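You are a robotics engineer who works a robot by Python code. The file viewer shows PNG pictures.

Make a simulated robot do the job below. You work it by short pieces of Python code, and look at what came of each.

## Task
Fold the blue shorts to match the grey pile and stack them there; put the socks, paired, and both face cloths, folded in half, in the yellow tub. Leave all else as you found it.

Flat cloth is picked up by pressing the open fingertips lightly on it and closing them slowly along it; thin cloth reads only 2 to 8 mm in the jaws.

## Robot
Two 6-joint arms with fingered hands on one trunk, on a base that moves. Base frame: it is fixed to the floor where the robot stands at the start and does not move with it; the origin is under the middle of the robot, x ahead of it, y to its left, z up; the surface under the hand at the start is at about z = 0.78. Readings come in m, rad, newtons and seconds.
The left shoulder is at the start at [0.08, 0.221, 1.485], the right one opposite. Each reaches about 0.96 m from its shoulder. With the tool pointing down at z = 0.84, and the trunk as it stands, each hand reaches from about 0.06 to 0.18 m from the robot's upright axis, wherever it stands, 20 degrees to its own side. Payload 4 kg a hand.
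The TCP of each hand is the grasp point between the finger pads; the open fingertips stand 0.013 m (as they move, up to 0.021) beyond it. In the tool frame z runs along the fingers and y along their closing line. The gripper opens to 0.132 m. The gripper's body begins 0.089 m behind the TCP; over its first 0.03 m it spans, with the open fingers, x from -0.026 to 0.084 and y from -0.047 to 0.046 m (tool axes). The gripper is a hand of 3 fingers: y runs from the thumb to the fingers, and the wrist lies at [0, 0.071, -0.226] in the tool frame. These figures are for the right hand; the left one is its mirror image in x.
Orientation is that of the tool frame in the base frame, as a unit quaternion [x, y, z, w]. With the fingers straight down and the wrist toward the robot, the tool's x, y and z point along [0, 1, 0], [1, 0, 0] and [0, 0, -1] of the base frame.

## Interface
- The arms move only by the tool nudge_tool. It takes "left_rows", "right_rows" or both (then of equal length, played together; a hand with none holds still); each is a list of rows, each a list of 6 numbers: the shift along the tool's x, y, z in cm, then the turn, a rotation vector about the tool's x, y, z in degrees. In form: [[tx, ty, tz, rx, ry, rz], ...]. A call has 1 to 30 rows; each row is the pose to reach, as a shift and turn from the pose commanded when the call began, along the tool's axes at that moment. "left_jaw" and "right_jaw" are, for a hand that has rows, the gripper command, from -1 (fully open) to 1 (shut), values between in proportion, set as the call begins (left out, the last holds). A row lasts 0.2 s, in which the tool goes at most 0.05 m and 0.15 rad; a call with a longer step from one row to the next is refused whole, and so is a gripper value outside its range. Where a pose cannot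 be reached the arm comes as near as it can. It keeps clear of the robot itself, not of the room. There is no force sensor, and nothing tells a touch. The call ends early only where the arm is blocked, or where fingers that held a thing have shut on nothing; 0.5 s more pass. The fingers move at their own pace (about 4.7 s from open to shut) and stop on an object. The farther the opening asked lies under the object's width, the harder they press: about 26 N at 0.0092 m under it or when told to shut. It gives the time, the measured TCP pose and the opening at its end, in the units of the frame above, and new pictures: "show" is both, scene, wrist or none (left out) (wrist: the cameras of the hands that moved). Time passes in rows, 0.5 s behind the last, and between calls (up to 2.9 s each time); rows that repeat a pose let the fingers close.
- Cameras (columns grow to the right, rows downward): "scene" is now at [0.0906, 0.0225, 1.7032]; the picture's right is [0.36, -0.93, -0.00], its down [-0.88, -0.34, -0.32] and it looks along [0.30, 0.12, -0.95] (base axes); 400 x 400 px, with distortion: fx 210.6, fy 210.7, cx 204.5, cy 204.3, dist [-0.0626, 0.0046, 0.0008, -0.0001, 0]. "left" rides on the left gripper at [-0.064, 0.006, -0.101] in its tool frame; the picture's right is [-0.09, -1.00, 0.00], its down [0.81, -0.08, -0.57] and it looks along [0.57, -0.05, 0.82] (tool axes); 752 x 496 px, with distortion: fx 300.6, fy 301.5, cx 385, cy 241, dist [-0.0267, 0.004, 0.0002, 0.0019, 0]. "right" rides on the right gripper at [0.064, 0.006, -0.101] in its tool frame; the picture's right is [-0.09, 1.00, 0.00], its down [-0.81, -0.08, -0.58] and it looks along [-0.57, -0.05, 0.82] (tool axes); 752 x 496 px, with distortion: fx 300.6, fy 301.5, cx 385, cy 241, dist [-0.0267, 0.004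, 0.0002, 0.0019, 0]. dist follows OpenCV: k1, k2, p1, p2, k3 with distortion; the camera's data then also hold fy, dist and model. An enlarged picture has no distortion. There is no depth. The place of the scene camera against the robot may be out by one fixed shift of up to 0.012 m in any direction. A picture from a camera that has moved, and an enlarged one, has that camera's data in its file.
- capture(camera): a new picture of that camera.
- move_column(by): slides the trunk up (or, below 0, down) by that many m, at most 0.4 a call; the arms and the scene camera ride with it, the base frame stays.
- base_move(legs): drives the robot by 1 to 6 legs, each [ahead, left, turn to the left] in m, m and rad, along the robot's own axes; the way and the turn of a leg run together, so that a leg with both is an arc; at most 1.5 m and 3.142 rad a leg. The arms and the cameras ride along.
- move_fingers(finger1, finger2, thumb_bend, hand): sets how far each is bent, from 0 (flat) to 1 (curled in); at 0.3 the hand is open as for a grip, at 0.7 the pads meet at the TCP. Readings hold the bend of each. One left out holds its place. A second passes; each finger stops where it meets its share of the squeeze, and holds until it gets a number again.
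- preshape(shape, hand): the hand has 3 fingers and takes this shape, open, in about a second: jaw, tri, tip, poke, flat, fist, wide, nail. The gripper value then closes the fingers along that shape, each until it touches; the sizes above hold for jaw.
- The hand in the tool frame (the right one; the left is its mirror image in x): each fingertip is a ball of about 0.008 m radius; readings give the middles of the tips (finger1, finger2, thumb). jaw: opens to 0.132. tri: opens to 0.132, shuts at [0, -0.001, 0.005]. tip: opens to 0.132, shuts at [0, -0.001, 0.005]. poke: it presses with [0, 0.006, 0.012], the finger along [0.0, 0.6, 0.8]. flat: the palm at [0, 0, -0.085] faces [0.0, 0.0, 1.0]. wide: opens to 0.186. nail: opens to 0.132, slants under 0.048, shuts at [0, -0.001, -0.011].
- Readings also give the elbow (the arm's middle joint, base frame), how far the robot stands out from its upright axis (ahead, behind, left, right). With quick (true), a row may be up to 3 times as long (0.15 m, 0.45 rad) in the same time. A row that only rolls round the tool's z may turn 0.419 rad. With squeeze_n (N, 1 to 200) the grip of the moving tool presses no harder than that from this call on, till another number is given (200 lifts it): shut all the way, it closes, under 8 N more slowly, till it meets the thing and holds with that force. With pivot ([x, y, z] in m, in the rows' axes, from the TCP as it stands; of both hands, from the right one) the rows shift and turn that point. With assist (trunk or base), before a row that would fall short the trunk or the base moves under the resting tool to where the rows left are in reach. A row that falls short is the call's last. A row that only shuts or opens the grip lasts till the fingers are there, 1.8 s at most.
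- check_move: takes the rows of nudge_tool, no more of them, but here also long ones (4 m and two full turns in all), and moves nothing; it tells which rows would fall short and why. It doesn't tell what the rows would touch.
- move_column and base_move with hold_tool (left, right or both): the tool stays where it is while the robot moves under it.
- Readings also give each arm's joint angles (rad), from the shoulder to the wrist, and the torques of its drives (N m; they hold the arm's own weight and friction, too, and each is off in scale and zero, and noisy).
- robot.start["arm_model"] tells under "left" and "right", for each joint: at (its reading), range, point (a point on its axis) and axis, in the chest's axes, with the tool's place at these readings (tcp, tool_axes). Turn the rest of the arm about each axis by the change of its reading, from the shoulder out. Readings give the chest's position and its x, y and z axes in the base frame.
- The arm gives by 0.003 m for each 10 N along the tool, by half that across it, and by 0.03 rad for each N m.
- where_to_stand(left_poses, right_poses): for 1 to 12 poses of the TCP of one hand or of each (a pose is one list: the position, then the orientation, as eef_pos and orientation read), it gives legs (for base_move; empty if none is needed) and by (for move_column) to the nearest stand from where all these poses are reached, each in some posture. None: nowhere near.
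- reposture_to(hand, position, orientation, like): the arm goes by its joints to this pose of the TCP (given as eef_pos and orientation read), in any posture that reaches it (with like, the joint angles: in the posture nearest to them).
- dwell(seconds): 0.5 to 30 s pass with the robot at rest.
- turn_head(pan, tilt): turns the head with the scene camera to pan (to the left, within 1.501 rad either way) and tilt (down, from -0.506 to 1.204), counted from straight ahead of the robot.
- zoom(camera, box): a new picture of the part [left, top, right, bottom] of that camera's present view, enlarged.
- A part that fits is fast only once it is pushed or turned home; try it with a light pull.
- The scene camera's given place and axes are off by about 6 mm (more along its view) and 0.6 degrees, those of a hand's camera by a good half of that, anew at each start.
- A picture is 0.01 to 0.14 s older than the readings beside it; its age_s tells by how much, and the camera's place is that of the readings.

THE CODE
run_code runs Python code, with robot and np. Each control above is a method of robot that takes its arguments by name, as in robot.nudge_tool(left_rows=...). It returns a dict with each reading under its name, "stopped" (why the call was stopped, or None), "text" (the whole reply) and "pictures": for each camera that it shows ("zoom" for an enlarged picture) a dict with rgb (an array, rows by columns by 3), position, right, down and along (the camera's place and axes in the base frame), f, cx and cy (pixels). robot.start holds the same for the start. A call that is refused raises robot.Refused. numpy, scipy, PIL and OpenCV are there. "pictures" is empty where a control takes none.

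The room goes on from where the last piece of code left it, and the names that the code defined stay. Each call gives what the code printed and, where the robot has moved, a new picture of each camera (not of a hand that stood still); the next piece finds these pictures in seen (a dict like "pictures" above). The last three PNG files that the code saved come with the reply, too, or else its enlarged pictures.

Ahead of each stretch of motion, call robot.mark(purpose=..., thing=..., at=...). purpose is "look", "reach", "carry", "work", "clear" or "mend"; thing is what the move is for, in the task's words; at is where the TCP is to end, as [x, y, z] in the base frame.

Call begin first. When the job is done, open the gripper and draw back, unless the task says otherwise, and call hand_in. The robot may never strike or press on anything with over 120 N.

Request:
begin()

```text
The code runs in /workdir/runs/start0.
time_s: 0.0
left_eef_pos: [0.7285, 0.2218, 0.9549]
left_orientation: [0.685, 0.685, 0.175, 0.175]
left_finger_gap: 0.1319
left_shape: jaw
left_bend: [0.3, 0.3, 0.3]
left_fingertips: [[-0.0123, 0.0735, 0.0048], [0.0115, 0.0742, 0.0054], [-0.001, -0.0748, 0.0048]]
left_joint angles: [0.0, 0.641, 0.0, 0.988, 0.0, -1.824, 0.0]
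left_joint torques: [-1.13, 15.76, 0.67, 4.67, -0.03, 0.02, -0.13]
left_elbow: [0.335, 0.221, 1.208]
right_eef_pos: [0.5762, 0.0265, 0.9108]
right_orientation: [0.707, 0.708, -0.001, -0.001]
right_finger_gap: 0.1319
right_shape: jaw
right_bend: [0.3, 0.3, 0.3]
right_fingertips: [[0.0112, 0.0747, 0.0047], [-0.0114, 0.0744, 0.0049], [0.0001, -0.0748, 0.0042]]
right_joint angles: [-0.414, 0.761, 0.0, 0.623, 0.288, -2.019, 0.452]
right_joint torques: [1.19, 19.43, -0.47, 5.82, 0.39, -0.29, -0.01]
right_elbow: [0.342, -0.106, 1.24]
trunk travel left (down, up): [-0.738, 0.102]
robot x, y, heading: [-0.0015, -0.0035, 0.002]
stands out: [0.81, 0.29, 0.29, 0.31]
chest position: [0.0053, 0.001, 1.4853]
chest axes: [[1.0, 0.0, -0.0036], [0.0, 1.0, -0.0007], [0.0036, 0.0007, 1.0]]
head pan, tilt: [0.372, 1.243]
at 0 s; pictures: scene, right, left
```

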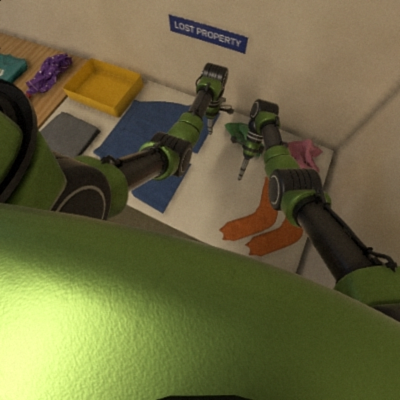

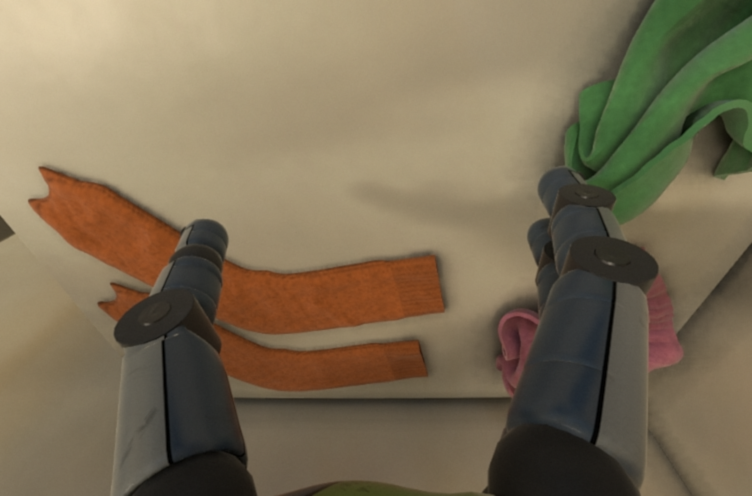

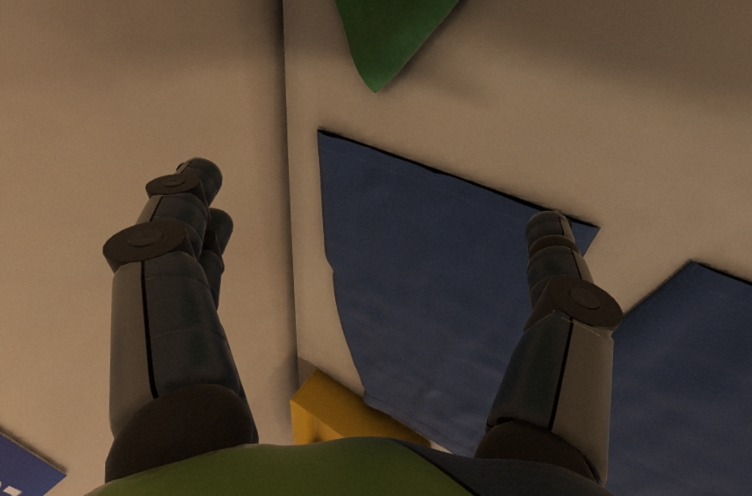

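```python
import pprint
print(robot.start.keys())
for k,v in robot.start.items():
    if k not in('pictures','text'): print(k, v)
for k,p in robot.start['pictures'].items():
    print(k,{a:b for a,b in p.items() if a!='rgb'})
r=robot.zoom(camera='scene',box=[0,30,200,230])
print({a:b for a,b in r['pictures']['zoom'].items() if a!='rgb'})
r=robot.zoom(camera='scene',box=[170,90,350,270])
```

```text
dict_keys(['stopped', 'text', 'time_s', 'left_eef_pos', 'left_orientation', 'left_finger_gap', 'left_shape', 'left_bend', 'left_fingertips', 'left_joint angles', 'left_joint torques', 'left_elbow', 'right_eef_pos', 'right_orientation', 'right_finger_gap', 'right_shape', 'right_bend', 'right_fingertips', 'right_joint angles', 'right_joint torques', 'right_elbow', 'trunk travel left (down, up)', 'robot x, y, heading', 'stands out', 'chest position', 'chest axes', 'head pan, tilt', 'pictures', 'arm_model'])
stopped None
time_s 0.0
left_eef_pos [0.7285, 0.2218, 0.9549]
left_orientation [0.685, 0.685, 0.175, 0.175]
left_finger_gap 0.1319
left_shape jaw
left_bend [0.3, 0.3, 0.3]
left_fingertips [[-0.0123, 0.0735, 0.0048], [0.0115, 0.0742, 0.0054], [-0.001, -0.0748, 0.0048]]
left_joint angles [0.0, 0.641, 0.0, 0.988, 0.0, -1.824, 0.0]
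left_joint torques [-1.13, 15.76, 0.67, 4.67, -0.03, 0.02, -0.13]
left_elbow [0.335, 0.221, 1.208]
right_eef_pos [0.5762, 0.0265, 0.9108]
right_orientation [0.707, 0.708, -0.001, -0.001]
right_finger_gap 0.1319
right_shape jaw
right_bend [0.3, 0.3, 0.3]
right_fingertips [[0.0112, 0.0747, 0.0047], [-0.0114, 0.0744, 0.0049], [0.0001, -0.0748, 0.0042]]
right_joint angles [-0.414, 0.761, 0.0, 0.623, 0.288, -2.019, 0.452]
right_joint torques [1.19, 19.43, -0.47, 5.82, 0.39, -0.29, -0.01]
right_elbow [0.342, -0.106, 1.24]
trunk travel left (down, up) [-0.738, 0.102]
robot x, y, heading [-0.0015, -0.0035, 0.002]
stands out [0.81, 0.29, 0.29, 0.31]
chest position [0.0053, 0.001, 1.4853]
chest axes [[1.0, 0.0, -0.0036], [0.0, 1.0, -0.0007], [0.0036, 0.0007, 1.0]]
head pan, tilt [0.372, 1.243]
arm_model {'left': {'at': [0.00035, 0.64071, 0.0, 0.98803, -0.00017, -1.82369, 0.0], 'range': [[-1.8675, 1.8675], [-1.15192, 2.16421], [0.0, 0.0], [0.03491, 2.56563], [-2.86234, 2.86234], [-2.00713, 2.00713], [-3.00197, 3.00197]], 'point': [[0.0743, 0.2197, 0.1042], [0.0747, 0.2198, 0.0006], [0.1423, 0.2199, -0.0894], [0.3303, 0.2201, -0.2764], [0.4418, 0.2201, -0.3076], [0.674, 0.2202, -0.2933], [0.6607, 0.2203, -0.362]], 'axis': [[-0.0036, -0.0007, 1.0], [0.0003, -1.0, -0.0007], [0.0, 0.0, 0.0], [0.0003, -1.0, -0.0007], [-0.9981, -0.0003, -0.0616], [0.0004, -1.0, -0.0009], [0.1902, -0.0008, 0.9817]], 'slides': [False, False, False, False, False, False, False], 'tcp': [0.7217, 0.2204, -0.5248], 'tool_axes': [[-0.0003, 1.0, 0.0009], [0.8743, -0.0001, 0.4854], [0.4854, 0.001, -0.8743]]}, 'right': {'at': [-0.41294, 0.76027, 0.0, 0.62291, 0.28868, -2.0197, 0.45169], 'range': [[-1.8675, 1.8675], [-1.15192, 2.16421], [0.0, 0.0], [0.03491, 2.56563], [-2.86234, 2.86234], [-2.00713, 2.00713], [-3.00197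, 3.00197]], 'point': [[0.0743, -0.222, 0.1039], [0.0747, -0.2219, 0.0003], [0.146, -0.1907, -0.081], [0.3374, -0.107, -0.2443], [0.4296, -0.0666, -0.3017], [0.6391, 0.0251, -0.3442], [0.5944, 0.0251, -0.3981]], 'axis': [[0.0036, 0.0007, -1.0], [0.4013, -0.9159, 0.0008], [0.0, 0.0, 0.0], [0.4013, -0.9159, 0.0008], [0.9005, 0.3944, -0.183], [0.3371, -0.8991, -0.2791], [-0.6382, -0.0004, -0.7698]], 'slides': [False, False, False, False, False, False, False], 'tcp': [0.5697, 0.0252, -0.5702], 'tool_axes': [[-0.0013, 1.0, 0.0006], [1.0, 0.0013, 0.0059], [0.0059, 0.0006, -1.0]]}}
scene {'position': array([0.0906, 0.0225, 1.7032]), 'right': array([ 3.634e-01, -9.316e-01, -6.000e-04]), 'down': array([-0.8828, -0.3442, -0.3197]), 'along': array([ 0.2976,  0.1167, -0.9475]), 'f': 210.6, 'cx': 204.5, 'cy': 204.3, 'fy': 210.7, 'dist': array([-0.0626,  0.0046,  0.0008, -0.0001,  0.    ]), 'model': 'radial', 'age_s': 0.053}
right {'position': array([0.5826, 0.0919, 1.0127]), 'right': array([ 9.959e-01, -9.060e-02,  9.000e-04]), 'down': array([-0.0745, -0.8139,  0.5763]), 'along': array([-0.0515, -0.574 , -0.8172]), 'f': 300.6, 'cx': 385.0, 'cy': 241.0, 'fy': 301.5, 'dist': array([-0.0267,  0.004 ,  0.0002,  0.0019,  0.    ]), 'model': 'radial', 'age_s': 0.025}
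left {'position': array([0.6862, 0.1576, 1.046 ]), 'right': array([-0.8728, -0.0942, -0.4787]), 'down': array([-0.344 ,  0.8148,  0.4668]), 'along': array([ 0.3461,  0.5721, -0.7436]), 'f': 300.6, 'cx': 385.0, 'cy': 241.0, 'fy': 301.5, 'dist': array([-0.0267,  0.004 ,  0.0002,  0.0019,  0.    ]), 'model': 'radial', 'age_s': 0.036}
{'position': array([0.0906, 0.0225, 1.7032]), 'right': array([ 3.634e-01, -9.316e-01, -6.000e-04]), 'down': array([-0.8828, -0.3442, -0.3197]), 'along': array([ 0.2976,  0.1167, -0.9475]), 'f': 373.8, 'cx': 408.0, 'cy': 350.0, 'age_s': 0.053}
at 0 s; pictures: 002_zoom.png, 003_zoom.png
```

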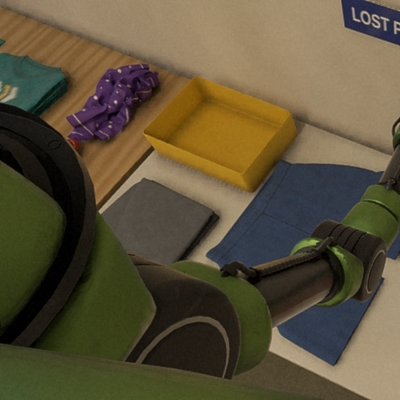

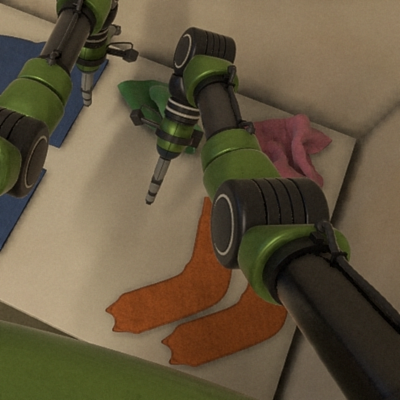

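```python
import cv2, numpy as np
from PIL import Image, ImageDraw
from scipy.spatial.transform import Rotation as R, Slerp
def proj(p,X):
    X=np.asarray(X,float); d=X-p['position']
    z=d@p['along']; x=(d@p['right'])/z; y=(d@p['down'])/z
    if 'dist' in p:
        k1,k2,p1,p2,k3=p['dist']; r2=x*x+y*y; rad=1+k1*r2+k2*r2*r2+k3*r2**3
        x,y=x*rad+2*p1*x*y+p2*(r2+2*x*x), y*rad+p1*(r2+2*y*y)+2*p2*x*y
    return np.stack([p['f']*x+p['cx'],p.get('fy',p['f'])*y+p['cy']],-1),z
def ray(p,u,v):
    x=(u-p['cx'])/p['f']; y=(v-p['cy'])/p.get('fy',p['f'])
    if 'dist' in p:
        K=np.array([[p['f'],0,p['cx']],[0,p.get('fy',p['f']),p['cy']],[0,0,1.]])
        x,y=cv2.undistortPointsIter(np.array([[[u,v]]],float),K,np.array(p['dist']),None,None,(3,50,1e-9))[0,0]
    d=p['along']+x*p['right']+y*p['down']; return d/np.linalg.norm(d)
def hit(p,u,v,z=0.78):
    d=ray(p,u,v); return p['position']+d*(z-p['position'][2])/d[2]
def tri(obs):
    A=np.zeros((3,3));b=np.zeros(3)
    for p,u,v in obs:
        d=ray(p,u,v);M=np.eye(3)-np.outer(d,d);A+=M;b+=M@p['position']
    X=np.linalg.solve(A,b)
    return X,[np.linalg.norm(np.cross(X-p['position'],ray(p,u,v))) for p,u,v in obs]
def ortho(ps,xr,yr,z=0.78,res=0.001,fn=None,grid=0.05,gain=1.0):
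    # up = +x, left = +y
    xs=np.arange(xr[1],xr[0],-res); ys=np.arange(yr[1],yr[0],-res)
    X=np.stack(list(np.meshgrid(xs,ys,indexing='ij'))+[np.full((len(xs),len(ys)),z)],-1)
    out=np.zeros((len(xs),len(ys),3),np.uint8)
    for p in (ps if isinstance(ps,list) else [ps]):
        uv,zz=proj(p,X); h,w=p['rgb'].shape[:2]
        d=X-p['position']; rr=np.hypot(d@p['right'],d@p['down'])/np.maximum(zz,1e-6)
        m=(zz>0)&(uv[...,0]>=0)&(uv[...,0]<=w-1)&(uv[...,1]>=0)&(uv[...,1]<=h-1)&(rr<2.0)
        im=cv2.remap(np.ascontiguousarray(p['rgb']).astype(np.uint8),uv[...,0].astype(np.float32),uv[...,1].astype(np.float32),cv2.INTER_LINEAR)
        out[m]=im[m]
    raw=out.copy()
    out=np.clip(out*float(gain),0,255).astype(np.uint8)
    if fn:
        I=Image.fromarray(out).convert('RGBA'); L=Image.new('RGBA',I.size,(0,0,0,0)); D=ImageDraw.Draw(L)
        if grid:
            for x in np.arange(np.ceil(xr[0]/grid)*grid,xr[1],grid):
                v=(xr[1]-x)/res; D.line([(0,v),(I.size[0],v)],fill=(255,255,255,50)); D.text((2,v),'%.2f'%x,fill=(255,255,0,255))
            for y in np.arange(np.ceil(yr[0]/grid)*grid,yr[1],grid):
                u=(yr[1]-y)/res; D.line([(u,0),(u,I.size[1])],fill=(255,255,255,50)); D.text((u+1,2),'%.2f'%y,fill=(0,255,255,255))
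        Image.alpha_composite(I,L).convert('RGB').save(fn)
    return raw
def mosaic(box,step=100):
    ps=[]
    for t in range(box[1],box[3],step-10):
        for l in range(box[0],box[2],step-10):
            l2=min(l,400-step);t2=min(t,400-step)
            ps.append(robot.zoom(camera='scene',box=[l2,t2,l2+step,t2+step])['pictures']['zoom'])
    return ps
S0=mosaic([0,20,340,280])
ortho(S0,(0.15,1.05),(-0.45,1.15),res=0.00125,fn='o0.png',gain=1.4)
```

```text
at 0 s; pictures: o0.png
```

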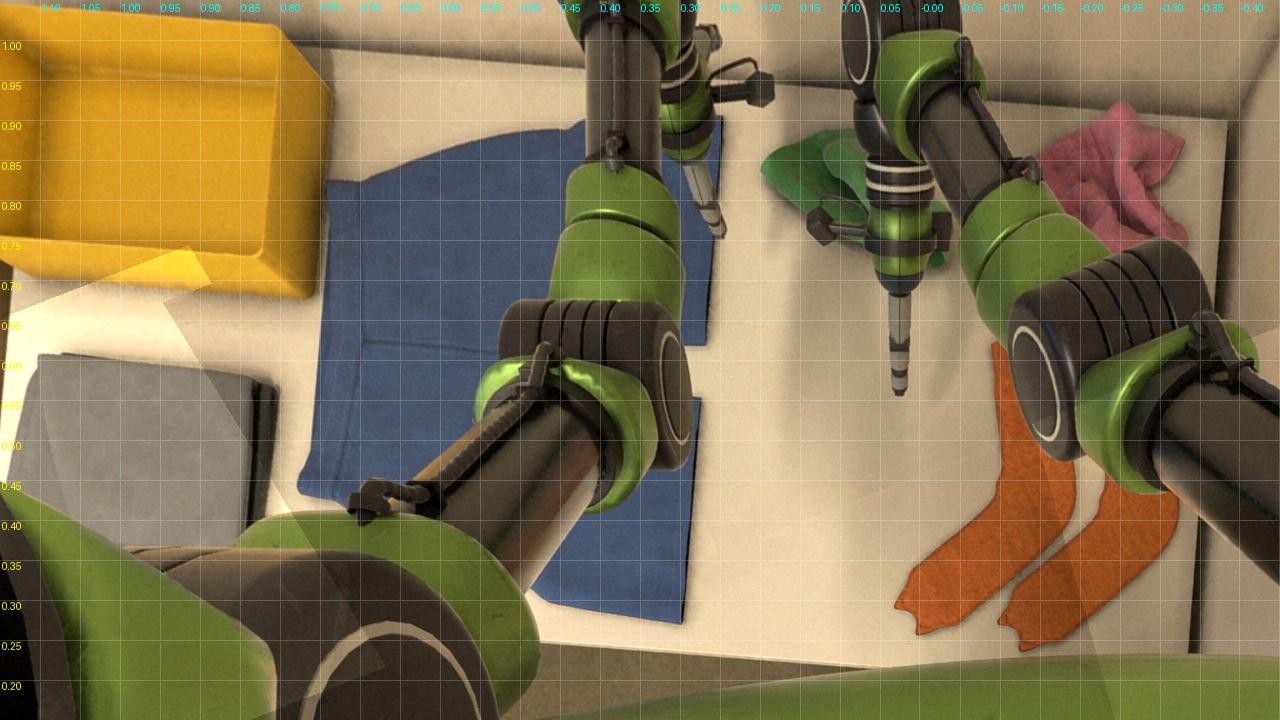

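```python
r=robot.zoom(camera='scene',box=[35,100,105,170])
r=robot.zoom(camera='scene',box=[0,20,110,130])
r=robot.zoom(camera='right',box=[470,0,752,282])
```

```text
at 0 s; pictures: 016_zoom.png, 017_zoom.png, 018_zoom.png
```

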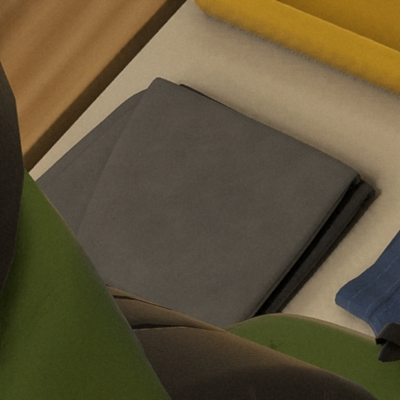

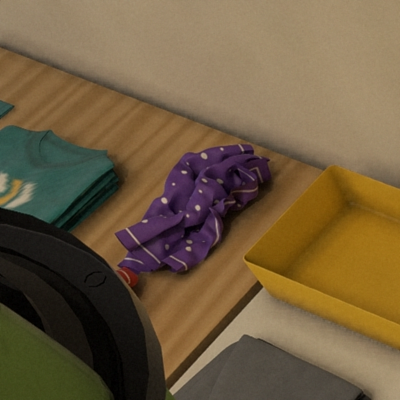

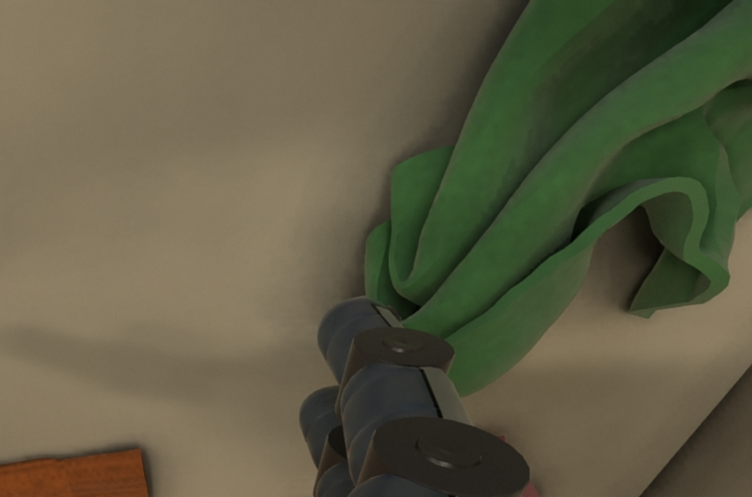

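```python
P=robot.start['pictures']
sc,rc,lc=P['scene'],P['right'],P['left']
def o2w(u,v,xr=(0.15,1.05),yr=(-0.45,1.15),res=0.00125,z=0.78): return np.array([xr[1]-v*res,yr[1]-u*res,z])
for (u,v),(a,b),c in [((39,167),(895,606),rc),((28,202),(918,634),rc),((437,255),(992,343),rc),((317,129),(723,116),lc),((600,227),(707,345),lc),((693,261),(701,398),lc),((375,93),(761,170),lc)]:
    X=o2w(a,b); uv,_=proj(sc,X)
    print(X.round(3),hit(c,u,v).round(3),tri([(c,u,v),(sc,*uv)]))
ortho([rc],(0.15,1.05),(-0.45,0.35),res=0.00125,fn='o1.png',gain=1.2)
ortho([lc],(0.15,1.05),(0.05,1.15),res=0.00125,fn='o2.png',gain=1.6)
```

```text
[0.292 0.031 0.78 ] [0.287 0.03  0.78 ] (array([0.29177468, 0.03088722, 0.78344514]), [np.float64(0.000320898741639447), np.float64(0.0003208987416394369)])
[0.258 0.002 0.78 ] [0.252 0.    0.78 ] (array([0.25695825, 0.00211711, 0.78339712]), [np.float64(0.0004515462159291228), np.float64(0.00045154621592912266)])
[ 0.621 -0.09   0.78 ] [ 0.617 -0.093  0.78 ] (array([ 0.61693078, -0.08883116,  0.78597319]), [np.float64(0.0008400992276726401), np.float64(0.0008400992276726416)])
[0.905 0.246 0.78 ] [0.908 0.253 0.78 ] (array([0.87250633, 0.23753963, 0.81950982]), [np.float64(0.0018499273958129982), np.float64(0.0018499273958128267)])
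[0.619 0.266 0.78 ] [0.622 0.269 0.78 ] (array([0.62121309, 0.26876687, 0.77673725]), [np.float64(0.0016256483219555715), np.float64(0.0016256483219556797)])
[0.552 0.274 0.78 ] [0.557 0.274 0.78 ] (array([0.55487096, 0.27531899, 0.77543878]), [np.float64(0.0003159964711009741), np.float64(0.0003159964711007855)])
[0.838 0.199 0.78 ] [0.838 0.206 0.78 ] (array([0.83716482, 0.20201336, 0.78073702]), [np.float64(0.003331906375680206), np.float64(0.0033319063756802286)])
at 0 s; pictures: o1.png, o2.png
```

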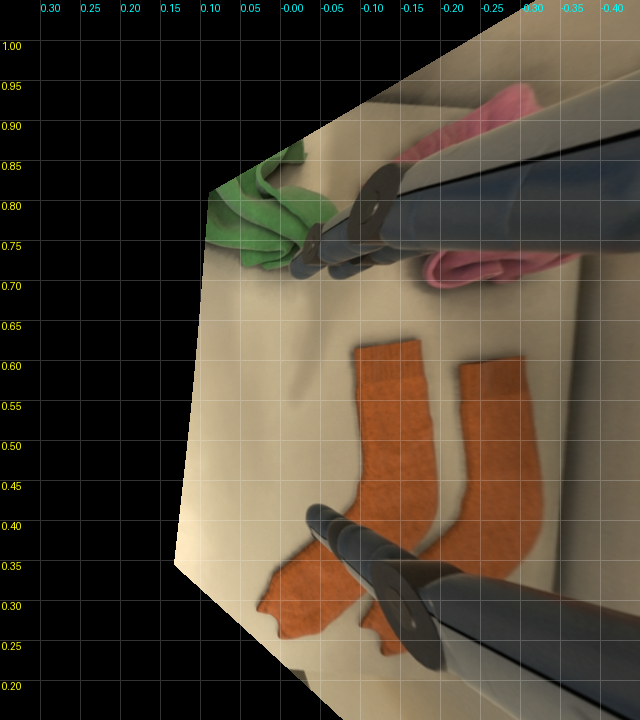

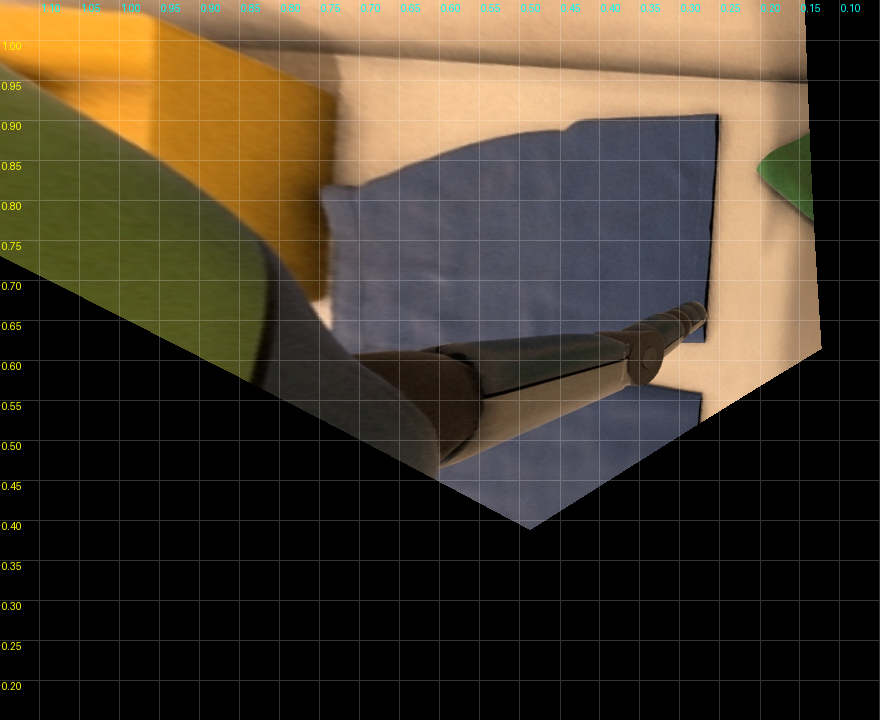

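```python
AM=robot.start['arm_model']
def rot(a,t):
    a=np.asarray(a,float);a=a/np.linalg.norm(a);K=np.array([[0,-a[2],a[1]],[a[2],0,-a[0]],[-a[1],a[0],0]])
    return np.eye(3)+np.sin(t)*K+(1-np.cos(t))*K@K
JI=[0,1,3,4,5,6]
_M={h:dict(at=np.array(AM[h]['at']),pt=np.array(AM[h]['point']),ax=np.array(AM[h]['axis']),tcp=np.array(AM[h]['tcp']),T=R.from_matrix(np.array(AM[h]['tool_axes']).T).as_matrix(),rg=np.array(AM[h]['range'])) for h in('left','right')}
def fk(h,q):
    m=_M[h];Rm=np.eye(3);t=np.zeros(3);pts=[];axs=[]
    for j in JI:
        pts.append(Rm@m['pt'][j]+t);axs.append(Rm@m['ax'][j])
        Rj=rot(m['ax'][j],q[j]-m['at'][j]);t=Rm@(m['pt'][j]-Rj@m['pt'][j])+t;Rm=Rm@Rj
    return Rm@m['tcp']+t,Rm@m['T'],np.array(pts),np.array(axs)
def ik(h,p,T,q0,it=60):
    m=_M[h];q=np.array(q0,float)
    for i in range(it):
        pp,TT,pts,axs=fk(h,q)
        e=np.r_[p-pp,0.3*R.from_matrix(T@TT.T).as_rotvec()]
        if np.linalg.norm(e)<2e-4: break
        J=np.r_[np.cross(axs,pp-pts).T,0.3*axs.T]
        dq=J.T@np.linalg.solve(J@J.T+1e-4*np.eye(6),e)
        dq*=min(1,0.4/np.abs(dq).max())
        q[JI]+=dq;q=np.clip(q,m['rg'][:,0],m['rg'][:,1])
    return q,np.linalg.norm(e)
def Tm(yaw=0,tilt=0,tdir=0):
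    # yaw: heading of tool y (thumb->fingers), deg; then lean so fingers point toward heading tdir by tilt deg
    T0=np.array([[0,1,0],[1,0,0],[0,0,-1.]]).T
    T=rot([0,0,1],np.radians(yaw))@T0
    d=np.radians(tdir)
    return rot([np.sin(d),-np.cos(d),0],np.radians(tilt))@T
def margin(h,q):
    rg=_M[h]['rg'][JI];return np.min(np.minimum(q[JI]-rg[:,0],rg[:,1]-q[JI]))
seeds=[np.array([0,.7,0,1.0,a,b,c]) for a,b,c in[(0,-1.5,0),(0.5,-1,2),(-0.5,-1,-2),(1,-1,1),(-1,-1,-1),(1,-1,-2),(-1,-1,2),(2.3,1,0),(-2.3,1,0),(1.5,1,1.5),(-1.5,1,-1.5),(1.5,1,-1.5),(-1.5,1,1.5)]]
def allik(h,p,T):
    out=[]
    for s in seeds:
        q,e=ik(h,p,T,s,40)
        if e<1e-3 and not any(np.abs(q-o).max()<0.05 for o in out): out.append(q)
    return out
print(Tm(0,28,0).T.round(2), R.from_quat(robot.start['left_orientation']).as_matrix().T.round(2))
import time;t0=time.time()
np.set_printoptions(precision=3,suppress=True,linewidth=200)
for H in(1.485,1.285):
  for yaw in(0,45,90,135,180,-135,-90,-45):
    s=''
    for x in(0.3,0.4,0.5,0.6,0.7,0.8,0.9):
        o=allik('left',np.array([x,0.22,0.795-H]),Tm(yaw))
        s+=' %d:%.2f'%(len(o),max([margin('left',q) for q in o]+[-1]))
    print(H,yaw,s)
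print(time.time()-t0)
```

```text
[[ 0.    1.    0.  ]
 [ 0.88  0.    0.47]
 [ 0.47  0.   -0.88]] [[ 0.    1.    0.  ]
 [ 0.88  0.    0.48]
 [ 0.48  0.   -0.88]]
1.485 0  0:-1.00 0:-1.00 1:0.02 0:-1.00 0:-1.00 0:-1.00 0:-1.00
1.485 45  2:0.02 2:0.04 2:0.14 0:-1.00 0:-1.00 0:-1.00 0:-1.00
1.485 90  2:0.39 2:0.41 2:0.48 2:0.60 0:-1.00 0:-1.00 0:-1.00
1.485 135  2:0.66 2:0.91 2:0.97 2:0.96 0:-1.00 0:-1.00 0:-1.00
1.485 180  0:-1.00 0:-1.00 0:-1.00 0:-1.00 0:-1.00 0:-1.00 0:-1.00
1.485 -135  2:0.66 2:0.91 2:0.97 2:0.96 0:-1.00 0:-1.00 0:-1.00
1.485 -90  2:0.39 2:0.41 2:0.48 2:0.60 0:-1.00 0:-1.00 0:-1.00
1.485 -45  2:0.02 2:0.04 2:0.14 0:-1.00 0:-1.00 0:-1.00 0:-1.00
1.285 0  0:-1.00 0:-1.00 0:-1.00 0:-1.00 0:-1.00 0:-1.00 0:-1.00
1.285 45  0:-1.00 0:-1.00 0:-1.00 0:-1.00 0:-1.00 0:-1.00 0:-1.00
1.285 90  0:-1.00 0:-1.00 2:0.03 2:0.13 2:0.32 0:-1.00 0:-1.00
1.285 135  2:0.13 2:0.34 2:0.47 2:0.55 2:0.69 0:-1.00 0:-1.00
1.285 180  0:-1.00 0:-1.00 0:-1.00 0:-1.00 0:-1.00 0:-1.00 0:-1.00
1.285 -135  2:0.13 2:0.34 2:0.47 2:0.55 2:0.69 0:-1.00 0:-1.00
1.285 -90  0:-1.00 0:-1.00 2:0.03 2:0.13 2:0.32 0:-1.00 0:-1.00
1.285 -45  0:-1.00 0:-1.00 0:-1.00 0:-1.00 0:-1.00 0:-1.00 0:-1.00
7.768163442611694
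at 0 s; pictures: none, as the robot has not moved
```

```python
for H in(1.485,1.385,1.285):
  for yaw,tilt in((90,0),(90,15),(90,30),(90,45),(0,15),(0,30),(0,45),(135,0),(135,20)):
    s=''
    for x in(0.25,0.3,0.4,0.5,0.6,0.7,0.75,0.8,0.85,0.9):
        best=None
        for sd in ([0,.7,0,1.0,0,-1.5,0],[0,.7,0,1.0,0.5,-1.3,1.5],[0,.7,0,1.0,-0.5,-1.3,-1.5]):
            q,e=ik('left',np.array([x,0.22,0.795-H]),Tm(yaw,tilt),np.array(sd),40)
            if e<1e-3 and(best is None or margin('left',q)>margin('left',best)):best=q
        s+='   -- ' if best is None else ' %5.2f'%margin('left',best)
    print(H,'%4d %3d'%(yaw,tilt),s)
q,e=ik('left',np.array([.5,0.22,0.795-1.385]),Tm(90,20),np.array(robot.start['left_joint angles']));print(q,e,fk('left',q)[2])
print(hit(sc,0,0))
```

```text
1.485   90   0   0.37  0.39  0.41  0.48  0.60   --    --    --    --    -- 
1.485   90  15   0.50  0.56  0.60  0.64  0.73   --    --    --    --    -- 
1.485   90  30   0.49  0.57  0.78  0.83  0.90  0.41   --    --    --    -- 
1.485   90  45   0.27  0.54  0.73  0.96  1.05  0.53   --    --    --    -- 
1.485    0  15   0.20  0.15  0.12  0.16  0.35   --    --    --    --    -- 
1.485    0  30   0.51  0.49  0.41  0.40  0.49   --    --    --    --    -- 
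1.485    0  45   0.40  0.52  0.76  0.72  0.76  0.60   --    --    --    -- 
1.485  135   0   0.54  0.66  0.91  0.97  0.96   --    --    --    --    -- 
1.485  135  20   0.43  0.53  0.75  1.00  1.14  0.58   --    --    --    -- 
1.385   90   0   0.15  0.16  0.19  0.24  0.35   --    --    --    --    -- 
1.385   90  15   0.31  0.35  0.39  0.42  0.49  0.64   --    --    --    -- 
1.385   90  30   0.33  0.44  0.57  0.63  0.68  0.78  0.76   --    --    -- 
1.385   90  45   0.10  0.41  0.62  0.79  0.89  0.96  0.89  0.44   --    -- 
1.385    0  15    --    --    --    --    --    --    --    --    --    -- 
1.385    0  30   0.30  0.22  0.12  0.11  0.17  0.34  0.29   --    --    -- 
1.385    0  45   0.28  0.38  0.49  0.43  0.45  0.55  0.66   --    --    -- 
1.385  135   0   0.35  0.41  0.59  0.72  0.79  0.83   --    --    --    -- 
1.385  135  20   0.31  0.42  0.55  0.74  1.01  1.13  0.85  0.18   --    -- 
1.285   90   0    --    --    --   0.03  0.13  0.32   --    --    --    -- 
1.285   90  15   0.08  0.13  0.16  0.21  0.28  0.41  0.52   --    --    -- 
1.285   90  30   0.10  0.14  0.29  0.43  0.48  0.57  0.65  0.75   --    -- 
1.285   90  45    --   0.21  0.31  0.49  0.71  0.78  0.83  0.90  0.63   -- 
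1.285    0  15    --    --    --    --    --    --    --    --    --    -- 
1.285    0  30   0.01   --    --    --    --   0.04  0.17  0.18   --    -- 
1.285    0  45   0.03  0.08  0.19  0.13  0.16  0.26  0.35  0.47   --    -- 
1.285  135   0   0.06  0.13  0.34  0.47  0.55  0.69  0.81   --    --    -- 
1.285  135  20   0.08  0.12  0.26  0.47  0.75  0.94  0.98  0.92  0.39   -- 
[ 0.201 -0.075  0.     1.747  0.752 -1.519  1.263] 1.6650597060318458e-05 [[ 0.074  0.22   0.104]
 [ 0.075  0.22   0.001]
 [ 0.086  0.222 -0.376]
 [ 0.196  0.244 -0.402]
 [ 0.423  0.291 -0.378]
 [ 0.441  0.246 -0.428]]
[1.462 2.429 0.78 ]
at 0 s; pictures: none, as the robot has not moved
```

```python
from scipy.interpolate import PchipInterpolator
ST=robot.start
def meas(h,r=None):
    r=r or ST; return np.array(r[h+'_eef_pos']),R.from_quat(r[h+'_orientation']).as_matrix()
CMD={h:meas(h) for h in('left','right')}
def upd(r,sync=False):
    global ST;ST=r
    if sync or r['stopped']:
        for h in CMD: CMD[h]=meas(h)
    if r['stopped']: print('STOPPED',r['stopped'])
    return r
def st():
    for h in CMD:
        p,T=meas(h);print(h,'pos',p.round(4),'err mm',((p-CMD[h][0])*1000).round(1),'rot',np.degrees(R.from_matrix(T@CMD[h][1].T).as_rotvec()).round(1),'gap',ST[h+'_finger_gap'],'q',np.round(ST[h+'_joint angles'],2),'tq',ST[h+'_joint torques'])
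    print('t',ST['time_s'],'base',ST['robot x, y, heading'],'chest',ST['chest position'])
def jaw(w): return float(np.clip(1-2*w/0.132,-1,1))
def path(h,wps,n=None,v=0.035,w=0.12,ease=True):
    ps=np.array([CMD[h][0]]+[np.array(a,float) for a,b in wps]);Ts=[CMD[h][1]]
    for a,b in wps: Ts.append(Ts[-1] if b is None else b)
    Rs=R.from_matrix(np.array(Ts))
    d=np.maximum(np.linalg.norm(np.diff(ps,axis=0),axis=1)/v,(Rs[1:]*Rs[:-1].inv()).magnitude()/w)+1e-6
    return ps,Rs,d
def plan(W,n=None,v=0.035,w=0.12,ease=True):
    P_={h:path(h,W[h],v=v,w=w) for h in W}
    if len({len(W[h]) for h in W})==1:
        d=np.max([P_[h][2] for h in W],0);ds={h:d for h in W}
    else: ds={h:P_[h][2] for h in W}
    tot=max(ds[h].sum() for h in W)
    n=n or int(np.ceil(tot+(1.5 if ease else 0)))
    t=np.arange(1,n+1)/n
    if ease and n>3:
        vel=np.minimum(1,np.minimum(np.arange(n)+0.8,n-np.arange(n)-0.3)/2);t=np.cumsum(vel)/vel.sum()
    out={}
    for h in W:
        s=np.r_[0,np.cumsum(ds[h])];s/=s[-1];ps,Rs,_=P_[h]
        tt=np.clip(t,0,1)
        pp=PchipInterpolator(s,ps)(tt);TT=Slerp(s,Rs)(tt).as_matrix()
        out[h]=list(zip(pp,TT))
    return out
def rows(h,poses):
    p0,T0=CMD[h]
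    return [list(map(float,np.r_[100*T0.T@(p-p0),np.degrees(R.from_matrix(T0.T@T).as_rotvec())])) for p,T in poses]
def play(pl,lj=None,rj=None,show='none',**kw):
    n=len(next(iter(pl.values())))
    for i in range(0,n,30):
        a={h+'_rows':rows(h,pl[h][i:i+30]) for h in pl}
        if lj is not None:a['left_jaw']=lj
        if rj is not None:a['right_jaw']=rj
        r=robot.nudge_tool(show=show,**a,**kw)
        for h in pl: CMD[h]=pl[h][min(i+29,n-1)]
        upd(r)
        if r['stopped']: print(r['text'][:400]);break
    return r
def mk(L,Rr):
    W={}
    if L:W['left']=L
    if Rr:W['right']=Rr
    return W
def go(L=None,Rr=None,lj=None,rj=None,n=None,v=0.035,w=0.12,ease=True,show='none',**kw):
    return play(plan(mk(L,Rr),n,v,w,ease),lj,rj,show,**kw)
def chest():
    return np.array(ST['chest position']),np.array(ST['chest axes']).T
def sim(pl,q0=None,ch=None,verbose=True):
    c,C=ch or chest();res={}
    for h in pl:
        q=np.array((q0 or {}).get(h,ST[h+'_joint angles']));mm=9;me=0;ez=9;mdq=0
        for p,T in pl[h]:
            q2,e=ik(h,C.T@(p-c),C.T@T,q);mdq=max(mdq,np.abs(q2-q).max());q=q2;mm=min(mm,margin(h,q));me=max(me,e);ez=min(ez,(C@fk(h,q)[2][2]+c)[2])
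        res[h]=q
        if verbose:print(h,'n',len(pl[h]),'min margin %.2f max err %.4f elbow z %.2f max dq %.2f'%(mm,me,ez,mdq),'q end',q.round(2))
    return res
def chk(L=None,Rr=None,**kw):
    pl=plan(mk(L,Rr),**kw);sim(pl)
    r=robot.check_move(**{h+'_rows':rows(h,pl[h][:30]) for h in pl});print(r['text'][:600])
chk([([0.50,0.22,1.03],Tm(80,15))],[([0.40,-0.20,1.03],Tm(-90,15))])
```

```text
left n 15 min margin 0.00 max err 0.0270 elbow z 1.11 max dq 0.12 q end [ 0.18  0.07  0.    2.02  0.77 -1.99  1.48]
right n 15 min margin 0.00 max err 0.0592 elbow z 1.11 max dq 0.24 q end [ 0.19 -0.23  0.    2.32  0.78 -1.88  1.61]
left hand would fall short: row 5, 6, 7, 8, 9, 10, 11, 12, 13, 14, 15 (row 5: joint 5 at its end (1 is at the shoulder); short by 0.009 m and 0.052 rad; another posture of the arm reaches the last pose; with assist the robot looks for a place from which the rows are in reach)
right hand would fall short: row 1, 2, 3, 4, 5, 6, 7, 8, 9, 10, 11, 12, 13, 14, 15 (row 1: joint 5 at its end (1 is at the shoulder); short by 0.009 m and 0.035 rad; another posture of the arm reaches the last pose; with assist the robot looks for a place from which the rows are in reach)
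left fingertips at the last pose,
at 0 s; pictures: scene
```

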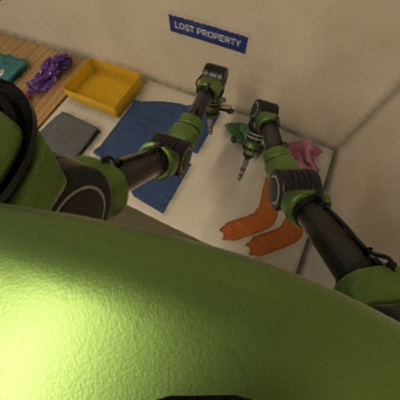

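```python
def tiltrange(h,x,y,dz,yaw,mg=0.06):
    ok=[];q=None
    for tilt in range(-30,91,5):
        sg=1 if (h=='left')==(yaw>=0) else -1
        sd=np.array([0,.3,0,1.5,0.6*sg*(abs(yaw)>20),-1.5,sg*abs(np.radians(yaw))*0.9]) if q is None else q
        q2,e=ik(h,np.array([x,y,dz]),Tm(yaw,tilt),sd,25)
        if e<1e-3:
            q=q2
            if margin(h,q)>mg: ok.append(tilt)
    return (min(ok),max(ok)) if ok else None
for yaw in(90,120):
  print('yaw',yaw,' x=0.2 .3 .4 .5 .6 .7 .8')
  for dz in(-0.3,-0.4,-0.5,-0.6,-0.7,-0.79):
    print(dz,['%9s'%str(tiltrange('left',x,0.22,dz,yaw)) for x in(0.2,0.3,0.4,0.5,0.6,0.7,0.8)])
```

```text
yaw 90  x=0.2 .3 .4 .5 .6 .7 .8
-0.3 ['     None', '     None', ' (85, 90)', ' (35, 90)', ' (30, 90)', ' (15, 90)', '  (5, 90)']
-0.4 ['     None', '     None', ' (25, 90)', ' (20, 90)', ' (15, 90)', '(-15, 90)', ' (10, 90)']
-0.5 ['     None', ' (10, 65)', ' (10, 90)', '  (5, 90)', '(-30, 90)', ' (-5, 90)', ' (20, 90)']
-0.6 [' (-5, 25)', '(-10, 70)', '(-10, 90)', '(-30, 90)', '(-20, 90)', '  (5, 85)', ' (45, 55)']
-0.7 ['(-30, 35)', '(-30, 90)', '(-30, 90)', '(-20, 85)', '  (0, 75)', ' (35, 50)', '     None']
-0.79 ['(-30, 35)', '(-30, 70)', '(-20, 65)', '  (0, 60)', '     None', '     None', '     None']
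yaw 120  x=0.2 .3 .4 .5 .6 .7 .8
-0.3 ['     None', '     None', ' (75, 90)', ' (15, 90)', '  (5, 90)', '(-30, 90)', ' (-5, 90)']
-0.4 ['     None', ' (55, 55)', '  (0, 90)', ' (-5, 90)', '(-20, 90)', '(-25, 90)', '  (0, 90)']
-0.5 ['(-15, 15)', '(-15, 60)', '(-15, 90)', '(-25, 90)', '(-30, 90)', '(-15, 90)', ' (10, 85)']
-0.6 ['(-30, 20)', '(-30, 60)', '(-30, 90)', '(-30, 90)', '(-25, 90)', ' (-5, 80)', ' (30, 50)']
-0.7 ['(-30, 25)', '(-30, 65)', '(-30, 80)', '(-30, 75)', '(-10, 65)', ' (20, 45)', '     None']
-0.79 ['(-30, 25)', '(-30, 60)', '(-30, 60)', '(-10, 50)', '     None', '     None', '     None']
at 0 s; pictures: none, as the robot has not moved
```

```python
chk([([0.62,0.22,0.94],Tm(40,26)),([0.52,0.21,0.92],Tm(80,15))],[([0.50,-0.07,0.91],Tm(-35,14)),([0.40,-0.20,0.92],Tm(-95,15))])
```

```text
left n 17 min margin 0.10 max err 0.0002 elbow z 1.11 max dq 0.10 q end [ 0.15  0.05  0.    1.72  0.7  -1.72  1.28]
right n 17 min margin 0.00 max err 0.0277 elbow z 1.11 max dq 0.23 q end [ 0.19 -0.32  0.    2.06  0.74 -1.56  1.43]
right hand would fall short: row 1, 2, 3, 4, 5, 6, 7, 8, 9, 10, 11, 12, 13, 14, 15, 16, 17 (row 1: joint 5 at its end (1 is at the shoulder); short by 0.007 m and 0.035 rad; another posture of the arm reaches the last pose; with assist the robot looks for a place from which the rows are in reach)
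left fingertips at the last pose, as now bent (base frame): [[0.544, 0.28, 0.923], [0.521, 0.284, 0.917], [0.507, 0.135, 0.914]]
right fingertips at the last pose, as now bent (base frame): [[0.405, -0.276, 0.917], [0.382, -0.274, 0.911], [0.406, -0.126, 0.919]]
at 0 s; pictures: scene
```

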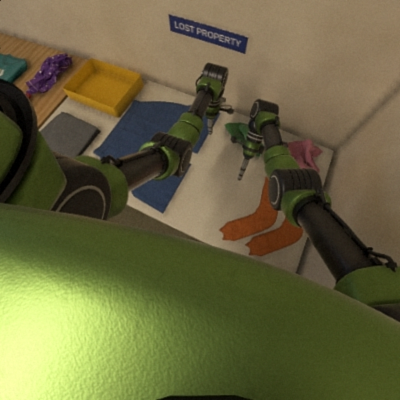

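```python
def jplan(W,n=None,v=0.04,w=0.13,seed={}):
    c,C=chest();Q={}
    for h in W:
        q,e=ik(h,C.T@(CMD[h][0]-c),C.T@CMD[h][1],np.array(ST[h+'_joint angles']));qs=[q]
        for p,T in W[h]:
            q,e=ik(h,C.T@(np.array(p)-c),C.T@T,seed.get(h,q),100);qs.append(q)
            if e>1e-3:print('IK fail',h,p,e)
        Q[h]=np.array(qs)
    dense={};tot=0
    for h in W:
        s=np.r_[0,np.cumsum(np.linalg.norm(np.diff(Q[h],axis=0),axis=1)+1e-6)];s/=s[-1]
        t=np.linspace(0,1,61);qq=PchipInterpolator(s,Q[h])(t);F=[fk(h,q) for q in qq]
        ps=np.array([C@f[0]+c for f in F]);Rs=R.from_matrix(np.array([C@f[1] for f in F]))
        ps+=np.outer(1-t,CMD[h][0]-ps[0])+np.outer(t,np.array(W[h][-1][0])-ps[-1])
        Rs=R.from_rotvec(np.outer(1-t,(R.from_matrix(CMD[h][1])*Rs[0].inv()).as_rotvec())+np.outer(t,(R.from_matrix(W[h][-1][1])*Rs[-1].inv()).as_rotvec()))*Rs
        d=np.maximum(np.linalg.norm(np.diff(ps,axis=0),axis=1)/v,(Rs[1:]*Rs[:-1].inv()).magnitude()/w)+1e-9
        dense[h]=(ps,Rs,np.r_[0,np.cumsum(d)]);tot=max(tot,d.sum())
    n=n or int(np.ceil(tot+1.5));vel=np.minimum(1,np.minimum(np.arange(n)+0.8,n-np.arange(n)-0.3)/2);t=np.clip(np.cumsum(vel)/vel.sum(),0,1)
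    out={}
    for h in W:
        ps,Rs,s=dense[h];s=s/s[-1]
        out[h]=list(zip(np.stack([np.interp(t,s,ps[:,i]) for i in range(3)],1),Slerp(s,Rs)(t).as_matrix()))
    return out
def chkp(pl,full=False):
    sim(pl)
    for h in pl: print(h,'zmin %.3f zmax %.3f'%(min(p[2] for p,T in pl[h]),max(p[2] for p,T in pl[h])))
    r=robot.check_move(**{h+'_rows':rows(h,pl[h][:30]) for h in pl});print('\n'.join(l for l in r['text'].split('\n') if full or 'hand' in l[:12])[:900])
pl=jplan(mk([([0.52,0.21,0.92],Tm(80,15))],[([0.40,-0.20,0.92],Tm(-95,15))]))
chkp(pl,True)
print(np.array([p for p,T in pl['right']]))
```

```text
left n 15 min margin 0.20 max err 0.0002 elbow z 1.11 max dq 0.10 q end [ 0.15  0.05  0.    1.72  0.7  -1.72  1.28]
right n 15 min margin 0.03 max err 0.0000 elbow z 1.11 max dq 0.11 q end [ 0.19 -0.32  0.    2.06  0.74 -1.56  1.43]
left zmin 0.914 zmax 0.952
right zmin 0.850 zmax 0.920
every row is in reach
left fingertips at the last pose, as now bent (base frame): [[0.544, 0.28, 0.923], [0.521, 0.284, 0.917], [0.507, 0.135, 0.914]]
right fingertips at the last pose, as now bent (base frame): [[0.405, -0.276, 0.917], [0.382, -0.274, 0.911], [0.406, -0.126, 0.919]]
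[[ 0.578  0.017  0.904]
 [ 0.581 -0.003  0.889]
 [ 0.58  -0.027  0.876]
 [ 0.576 -0.05   0.865]
 [ 0.569 -0.072  0.857]
 [ 0.558 -0.094  0.852]
 [ 0.545 -0.114  0.85 ]
 [ 0.53  -0.133  0.85 ]
 [ 0.512 -0.15   0.853]
 [ 0.493 -0.164  0.86 ]
 [ 0.472 -0.177  0.869]
 [ 0.45  -0.187  0.881]
 [ 0.427 -0.194  0.897]
 [ 0.408 -0.199  0.913]
 [ 0.4   -0.2    0.92 ]]
at 0 s; pictures: scene
```

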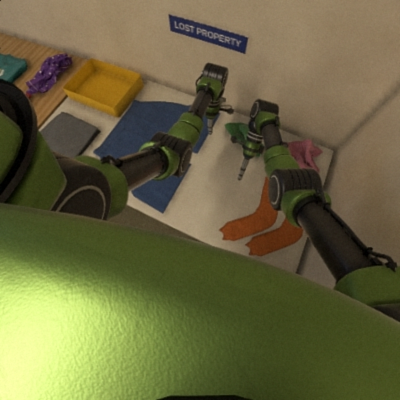

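```python
robot.mark(purpose='reach',thing='blue shorts',at=[0.43,0.74,0.92])
play(pl,lj=jaw(0.06),rj=jaw(0.06));st()
print(ST['left_fingertips'],ST['left_bend'],ST['stands out'])
r=upd(robot.base_move(legs=[[-0.105,0.572,-0.082]]),True);st()
S1=mosaic([0,20,340,280])
ortho(S1,(0.1,1.05),(-0.35,1.25),res=0.00125,fn='o0.png',gain=1.4)
```

```text
left pos [0.519 0.209 0.921] err mm [-0.8 -0.6  0.9] rot [-0.2 -0.1  0. ] gap 0.0595 q [ 0.15  0.04  0.    1.73  0.71 -1.72  1.28] tq [0.02, 7.45, 0.88, 5.09, 0.39, 0.12, -0.24]
right pos [ 0.398 -0.202  0.92 ] err mm [-1.7 -1.6  0.3] rot [ 0.1 -0.3  0. ] gap 0.0597 q [ 0.2  -0.33  0.    2.07  0.75 -1.57  1.42] tq [0.85, 1.1, -1.12, 7.16, 0.76, 0.36, -0.21]
t 4.3 base [-0.0015, -0.0035, 0.002] chest [0.0022, 0.0001, 1.4853]
[[-0.0128, 0.0385, 0.0051], [0.0119, 0.0388, 0.0045], [0.0004, -0.039, 0.0039]] [0.52, 0.52, 0.52] [0.58, 0.29, 0.34, 0.33]
left pos [0.451 0.742 0.921] err mm [0. 0. 0.] rot [0. 0. 0.] gap 0.0595 q [ 0.15  0.04  0.    1.73  0.71 -1.72  1.29] tq [0.23, 7.51, 0.16, 4.84, 0.47, 0.03, -0.3]
right pos [0.297 0.343 0.921] err mm [0. 0. 0.] rot [0. 0. 0.] gap 0.0597 q [ 0.2  -0.33  0.    2.07  0.75 -1.57  1.42] tq [-0.59, 1.85, -0.76, 7.11, 0.66, 0.59, -0.05]
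t 7.6 base [-0.0878, 0.576, -0.082] chest [-0.0807, 0.5778, 1.4853]
at 8 s; pictures: scene, right, left, o0.png
```

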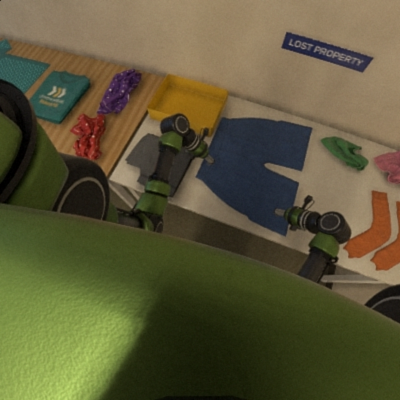

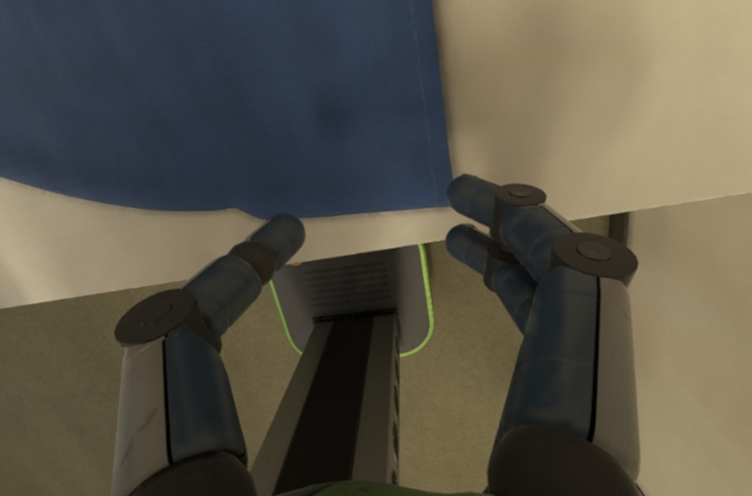

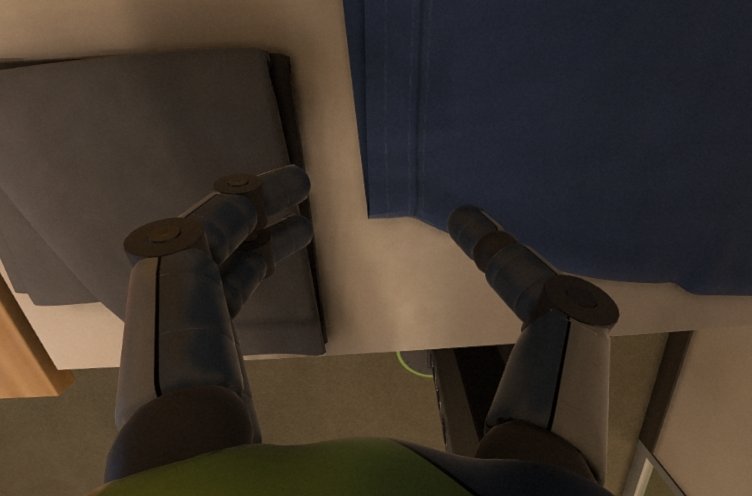

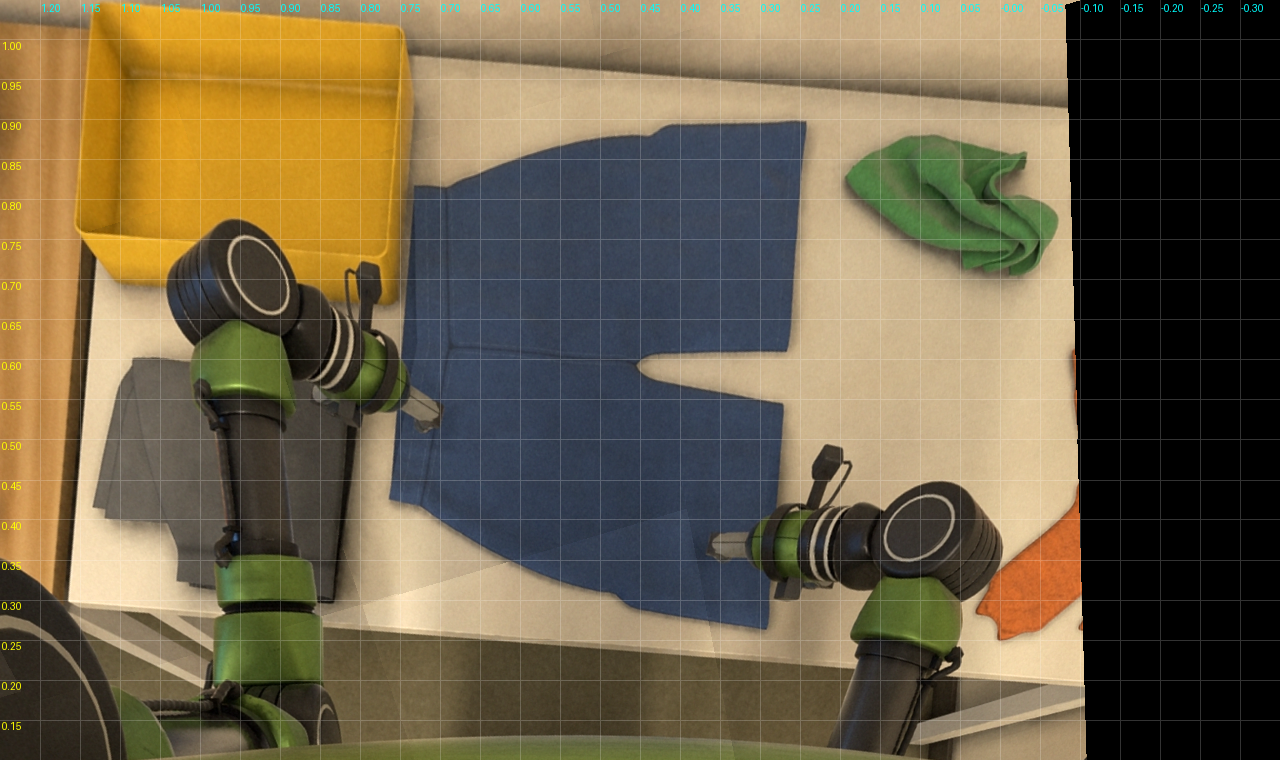

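```python
lc1=seen['left'];rc1=seen['right'];sc1=seen['scene']
a=ortho([lc1],(0.25,0.65),(0.65,1.2),z=0.80,res=0.0006,fn='o1.png',gain=2.2)
z=robot.zoom(camera='scene',box=[120,125,200,205])['pictures']['zoom'];zp=z
Image.fromarray(np.clip(z['rgb']*1.8,0,255).astype(np.uint8)).resize((900,900),Image.LANCZOS).save('z1.png')
z=robot.zoom(camera='left',box=[0,20,400,400])['pictures']['zoom'];zl=z
print(z['rgb'].shape)
Image.fromarray(np.clip(z['rgb']*2.5,0,255).astype(np.uint8)).save('z2.png')
```

```text
(497, 752, 3)
at 8 s; pictures: o1.png, z1.png, z2.png
```

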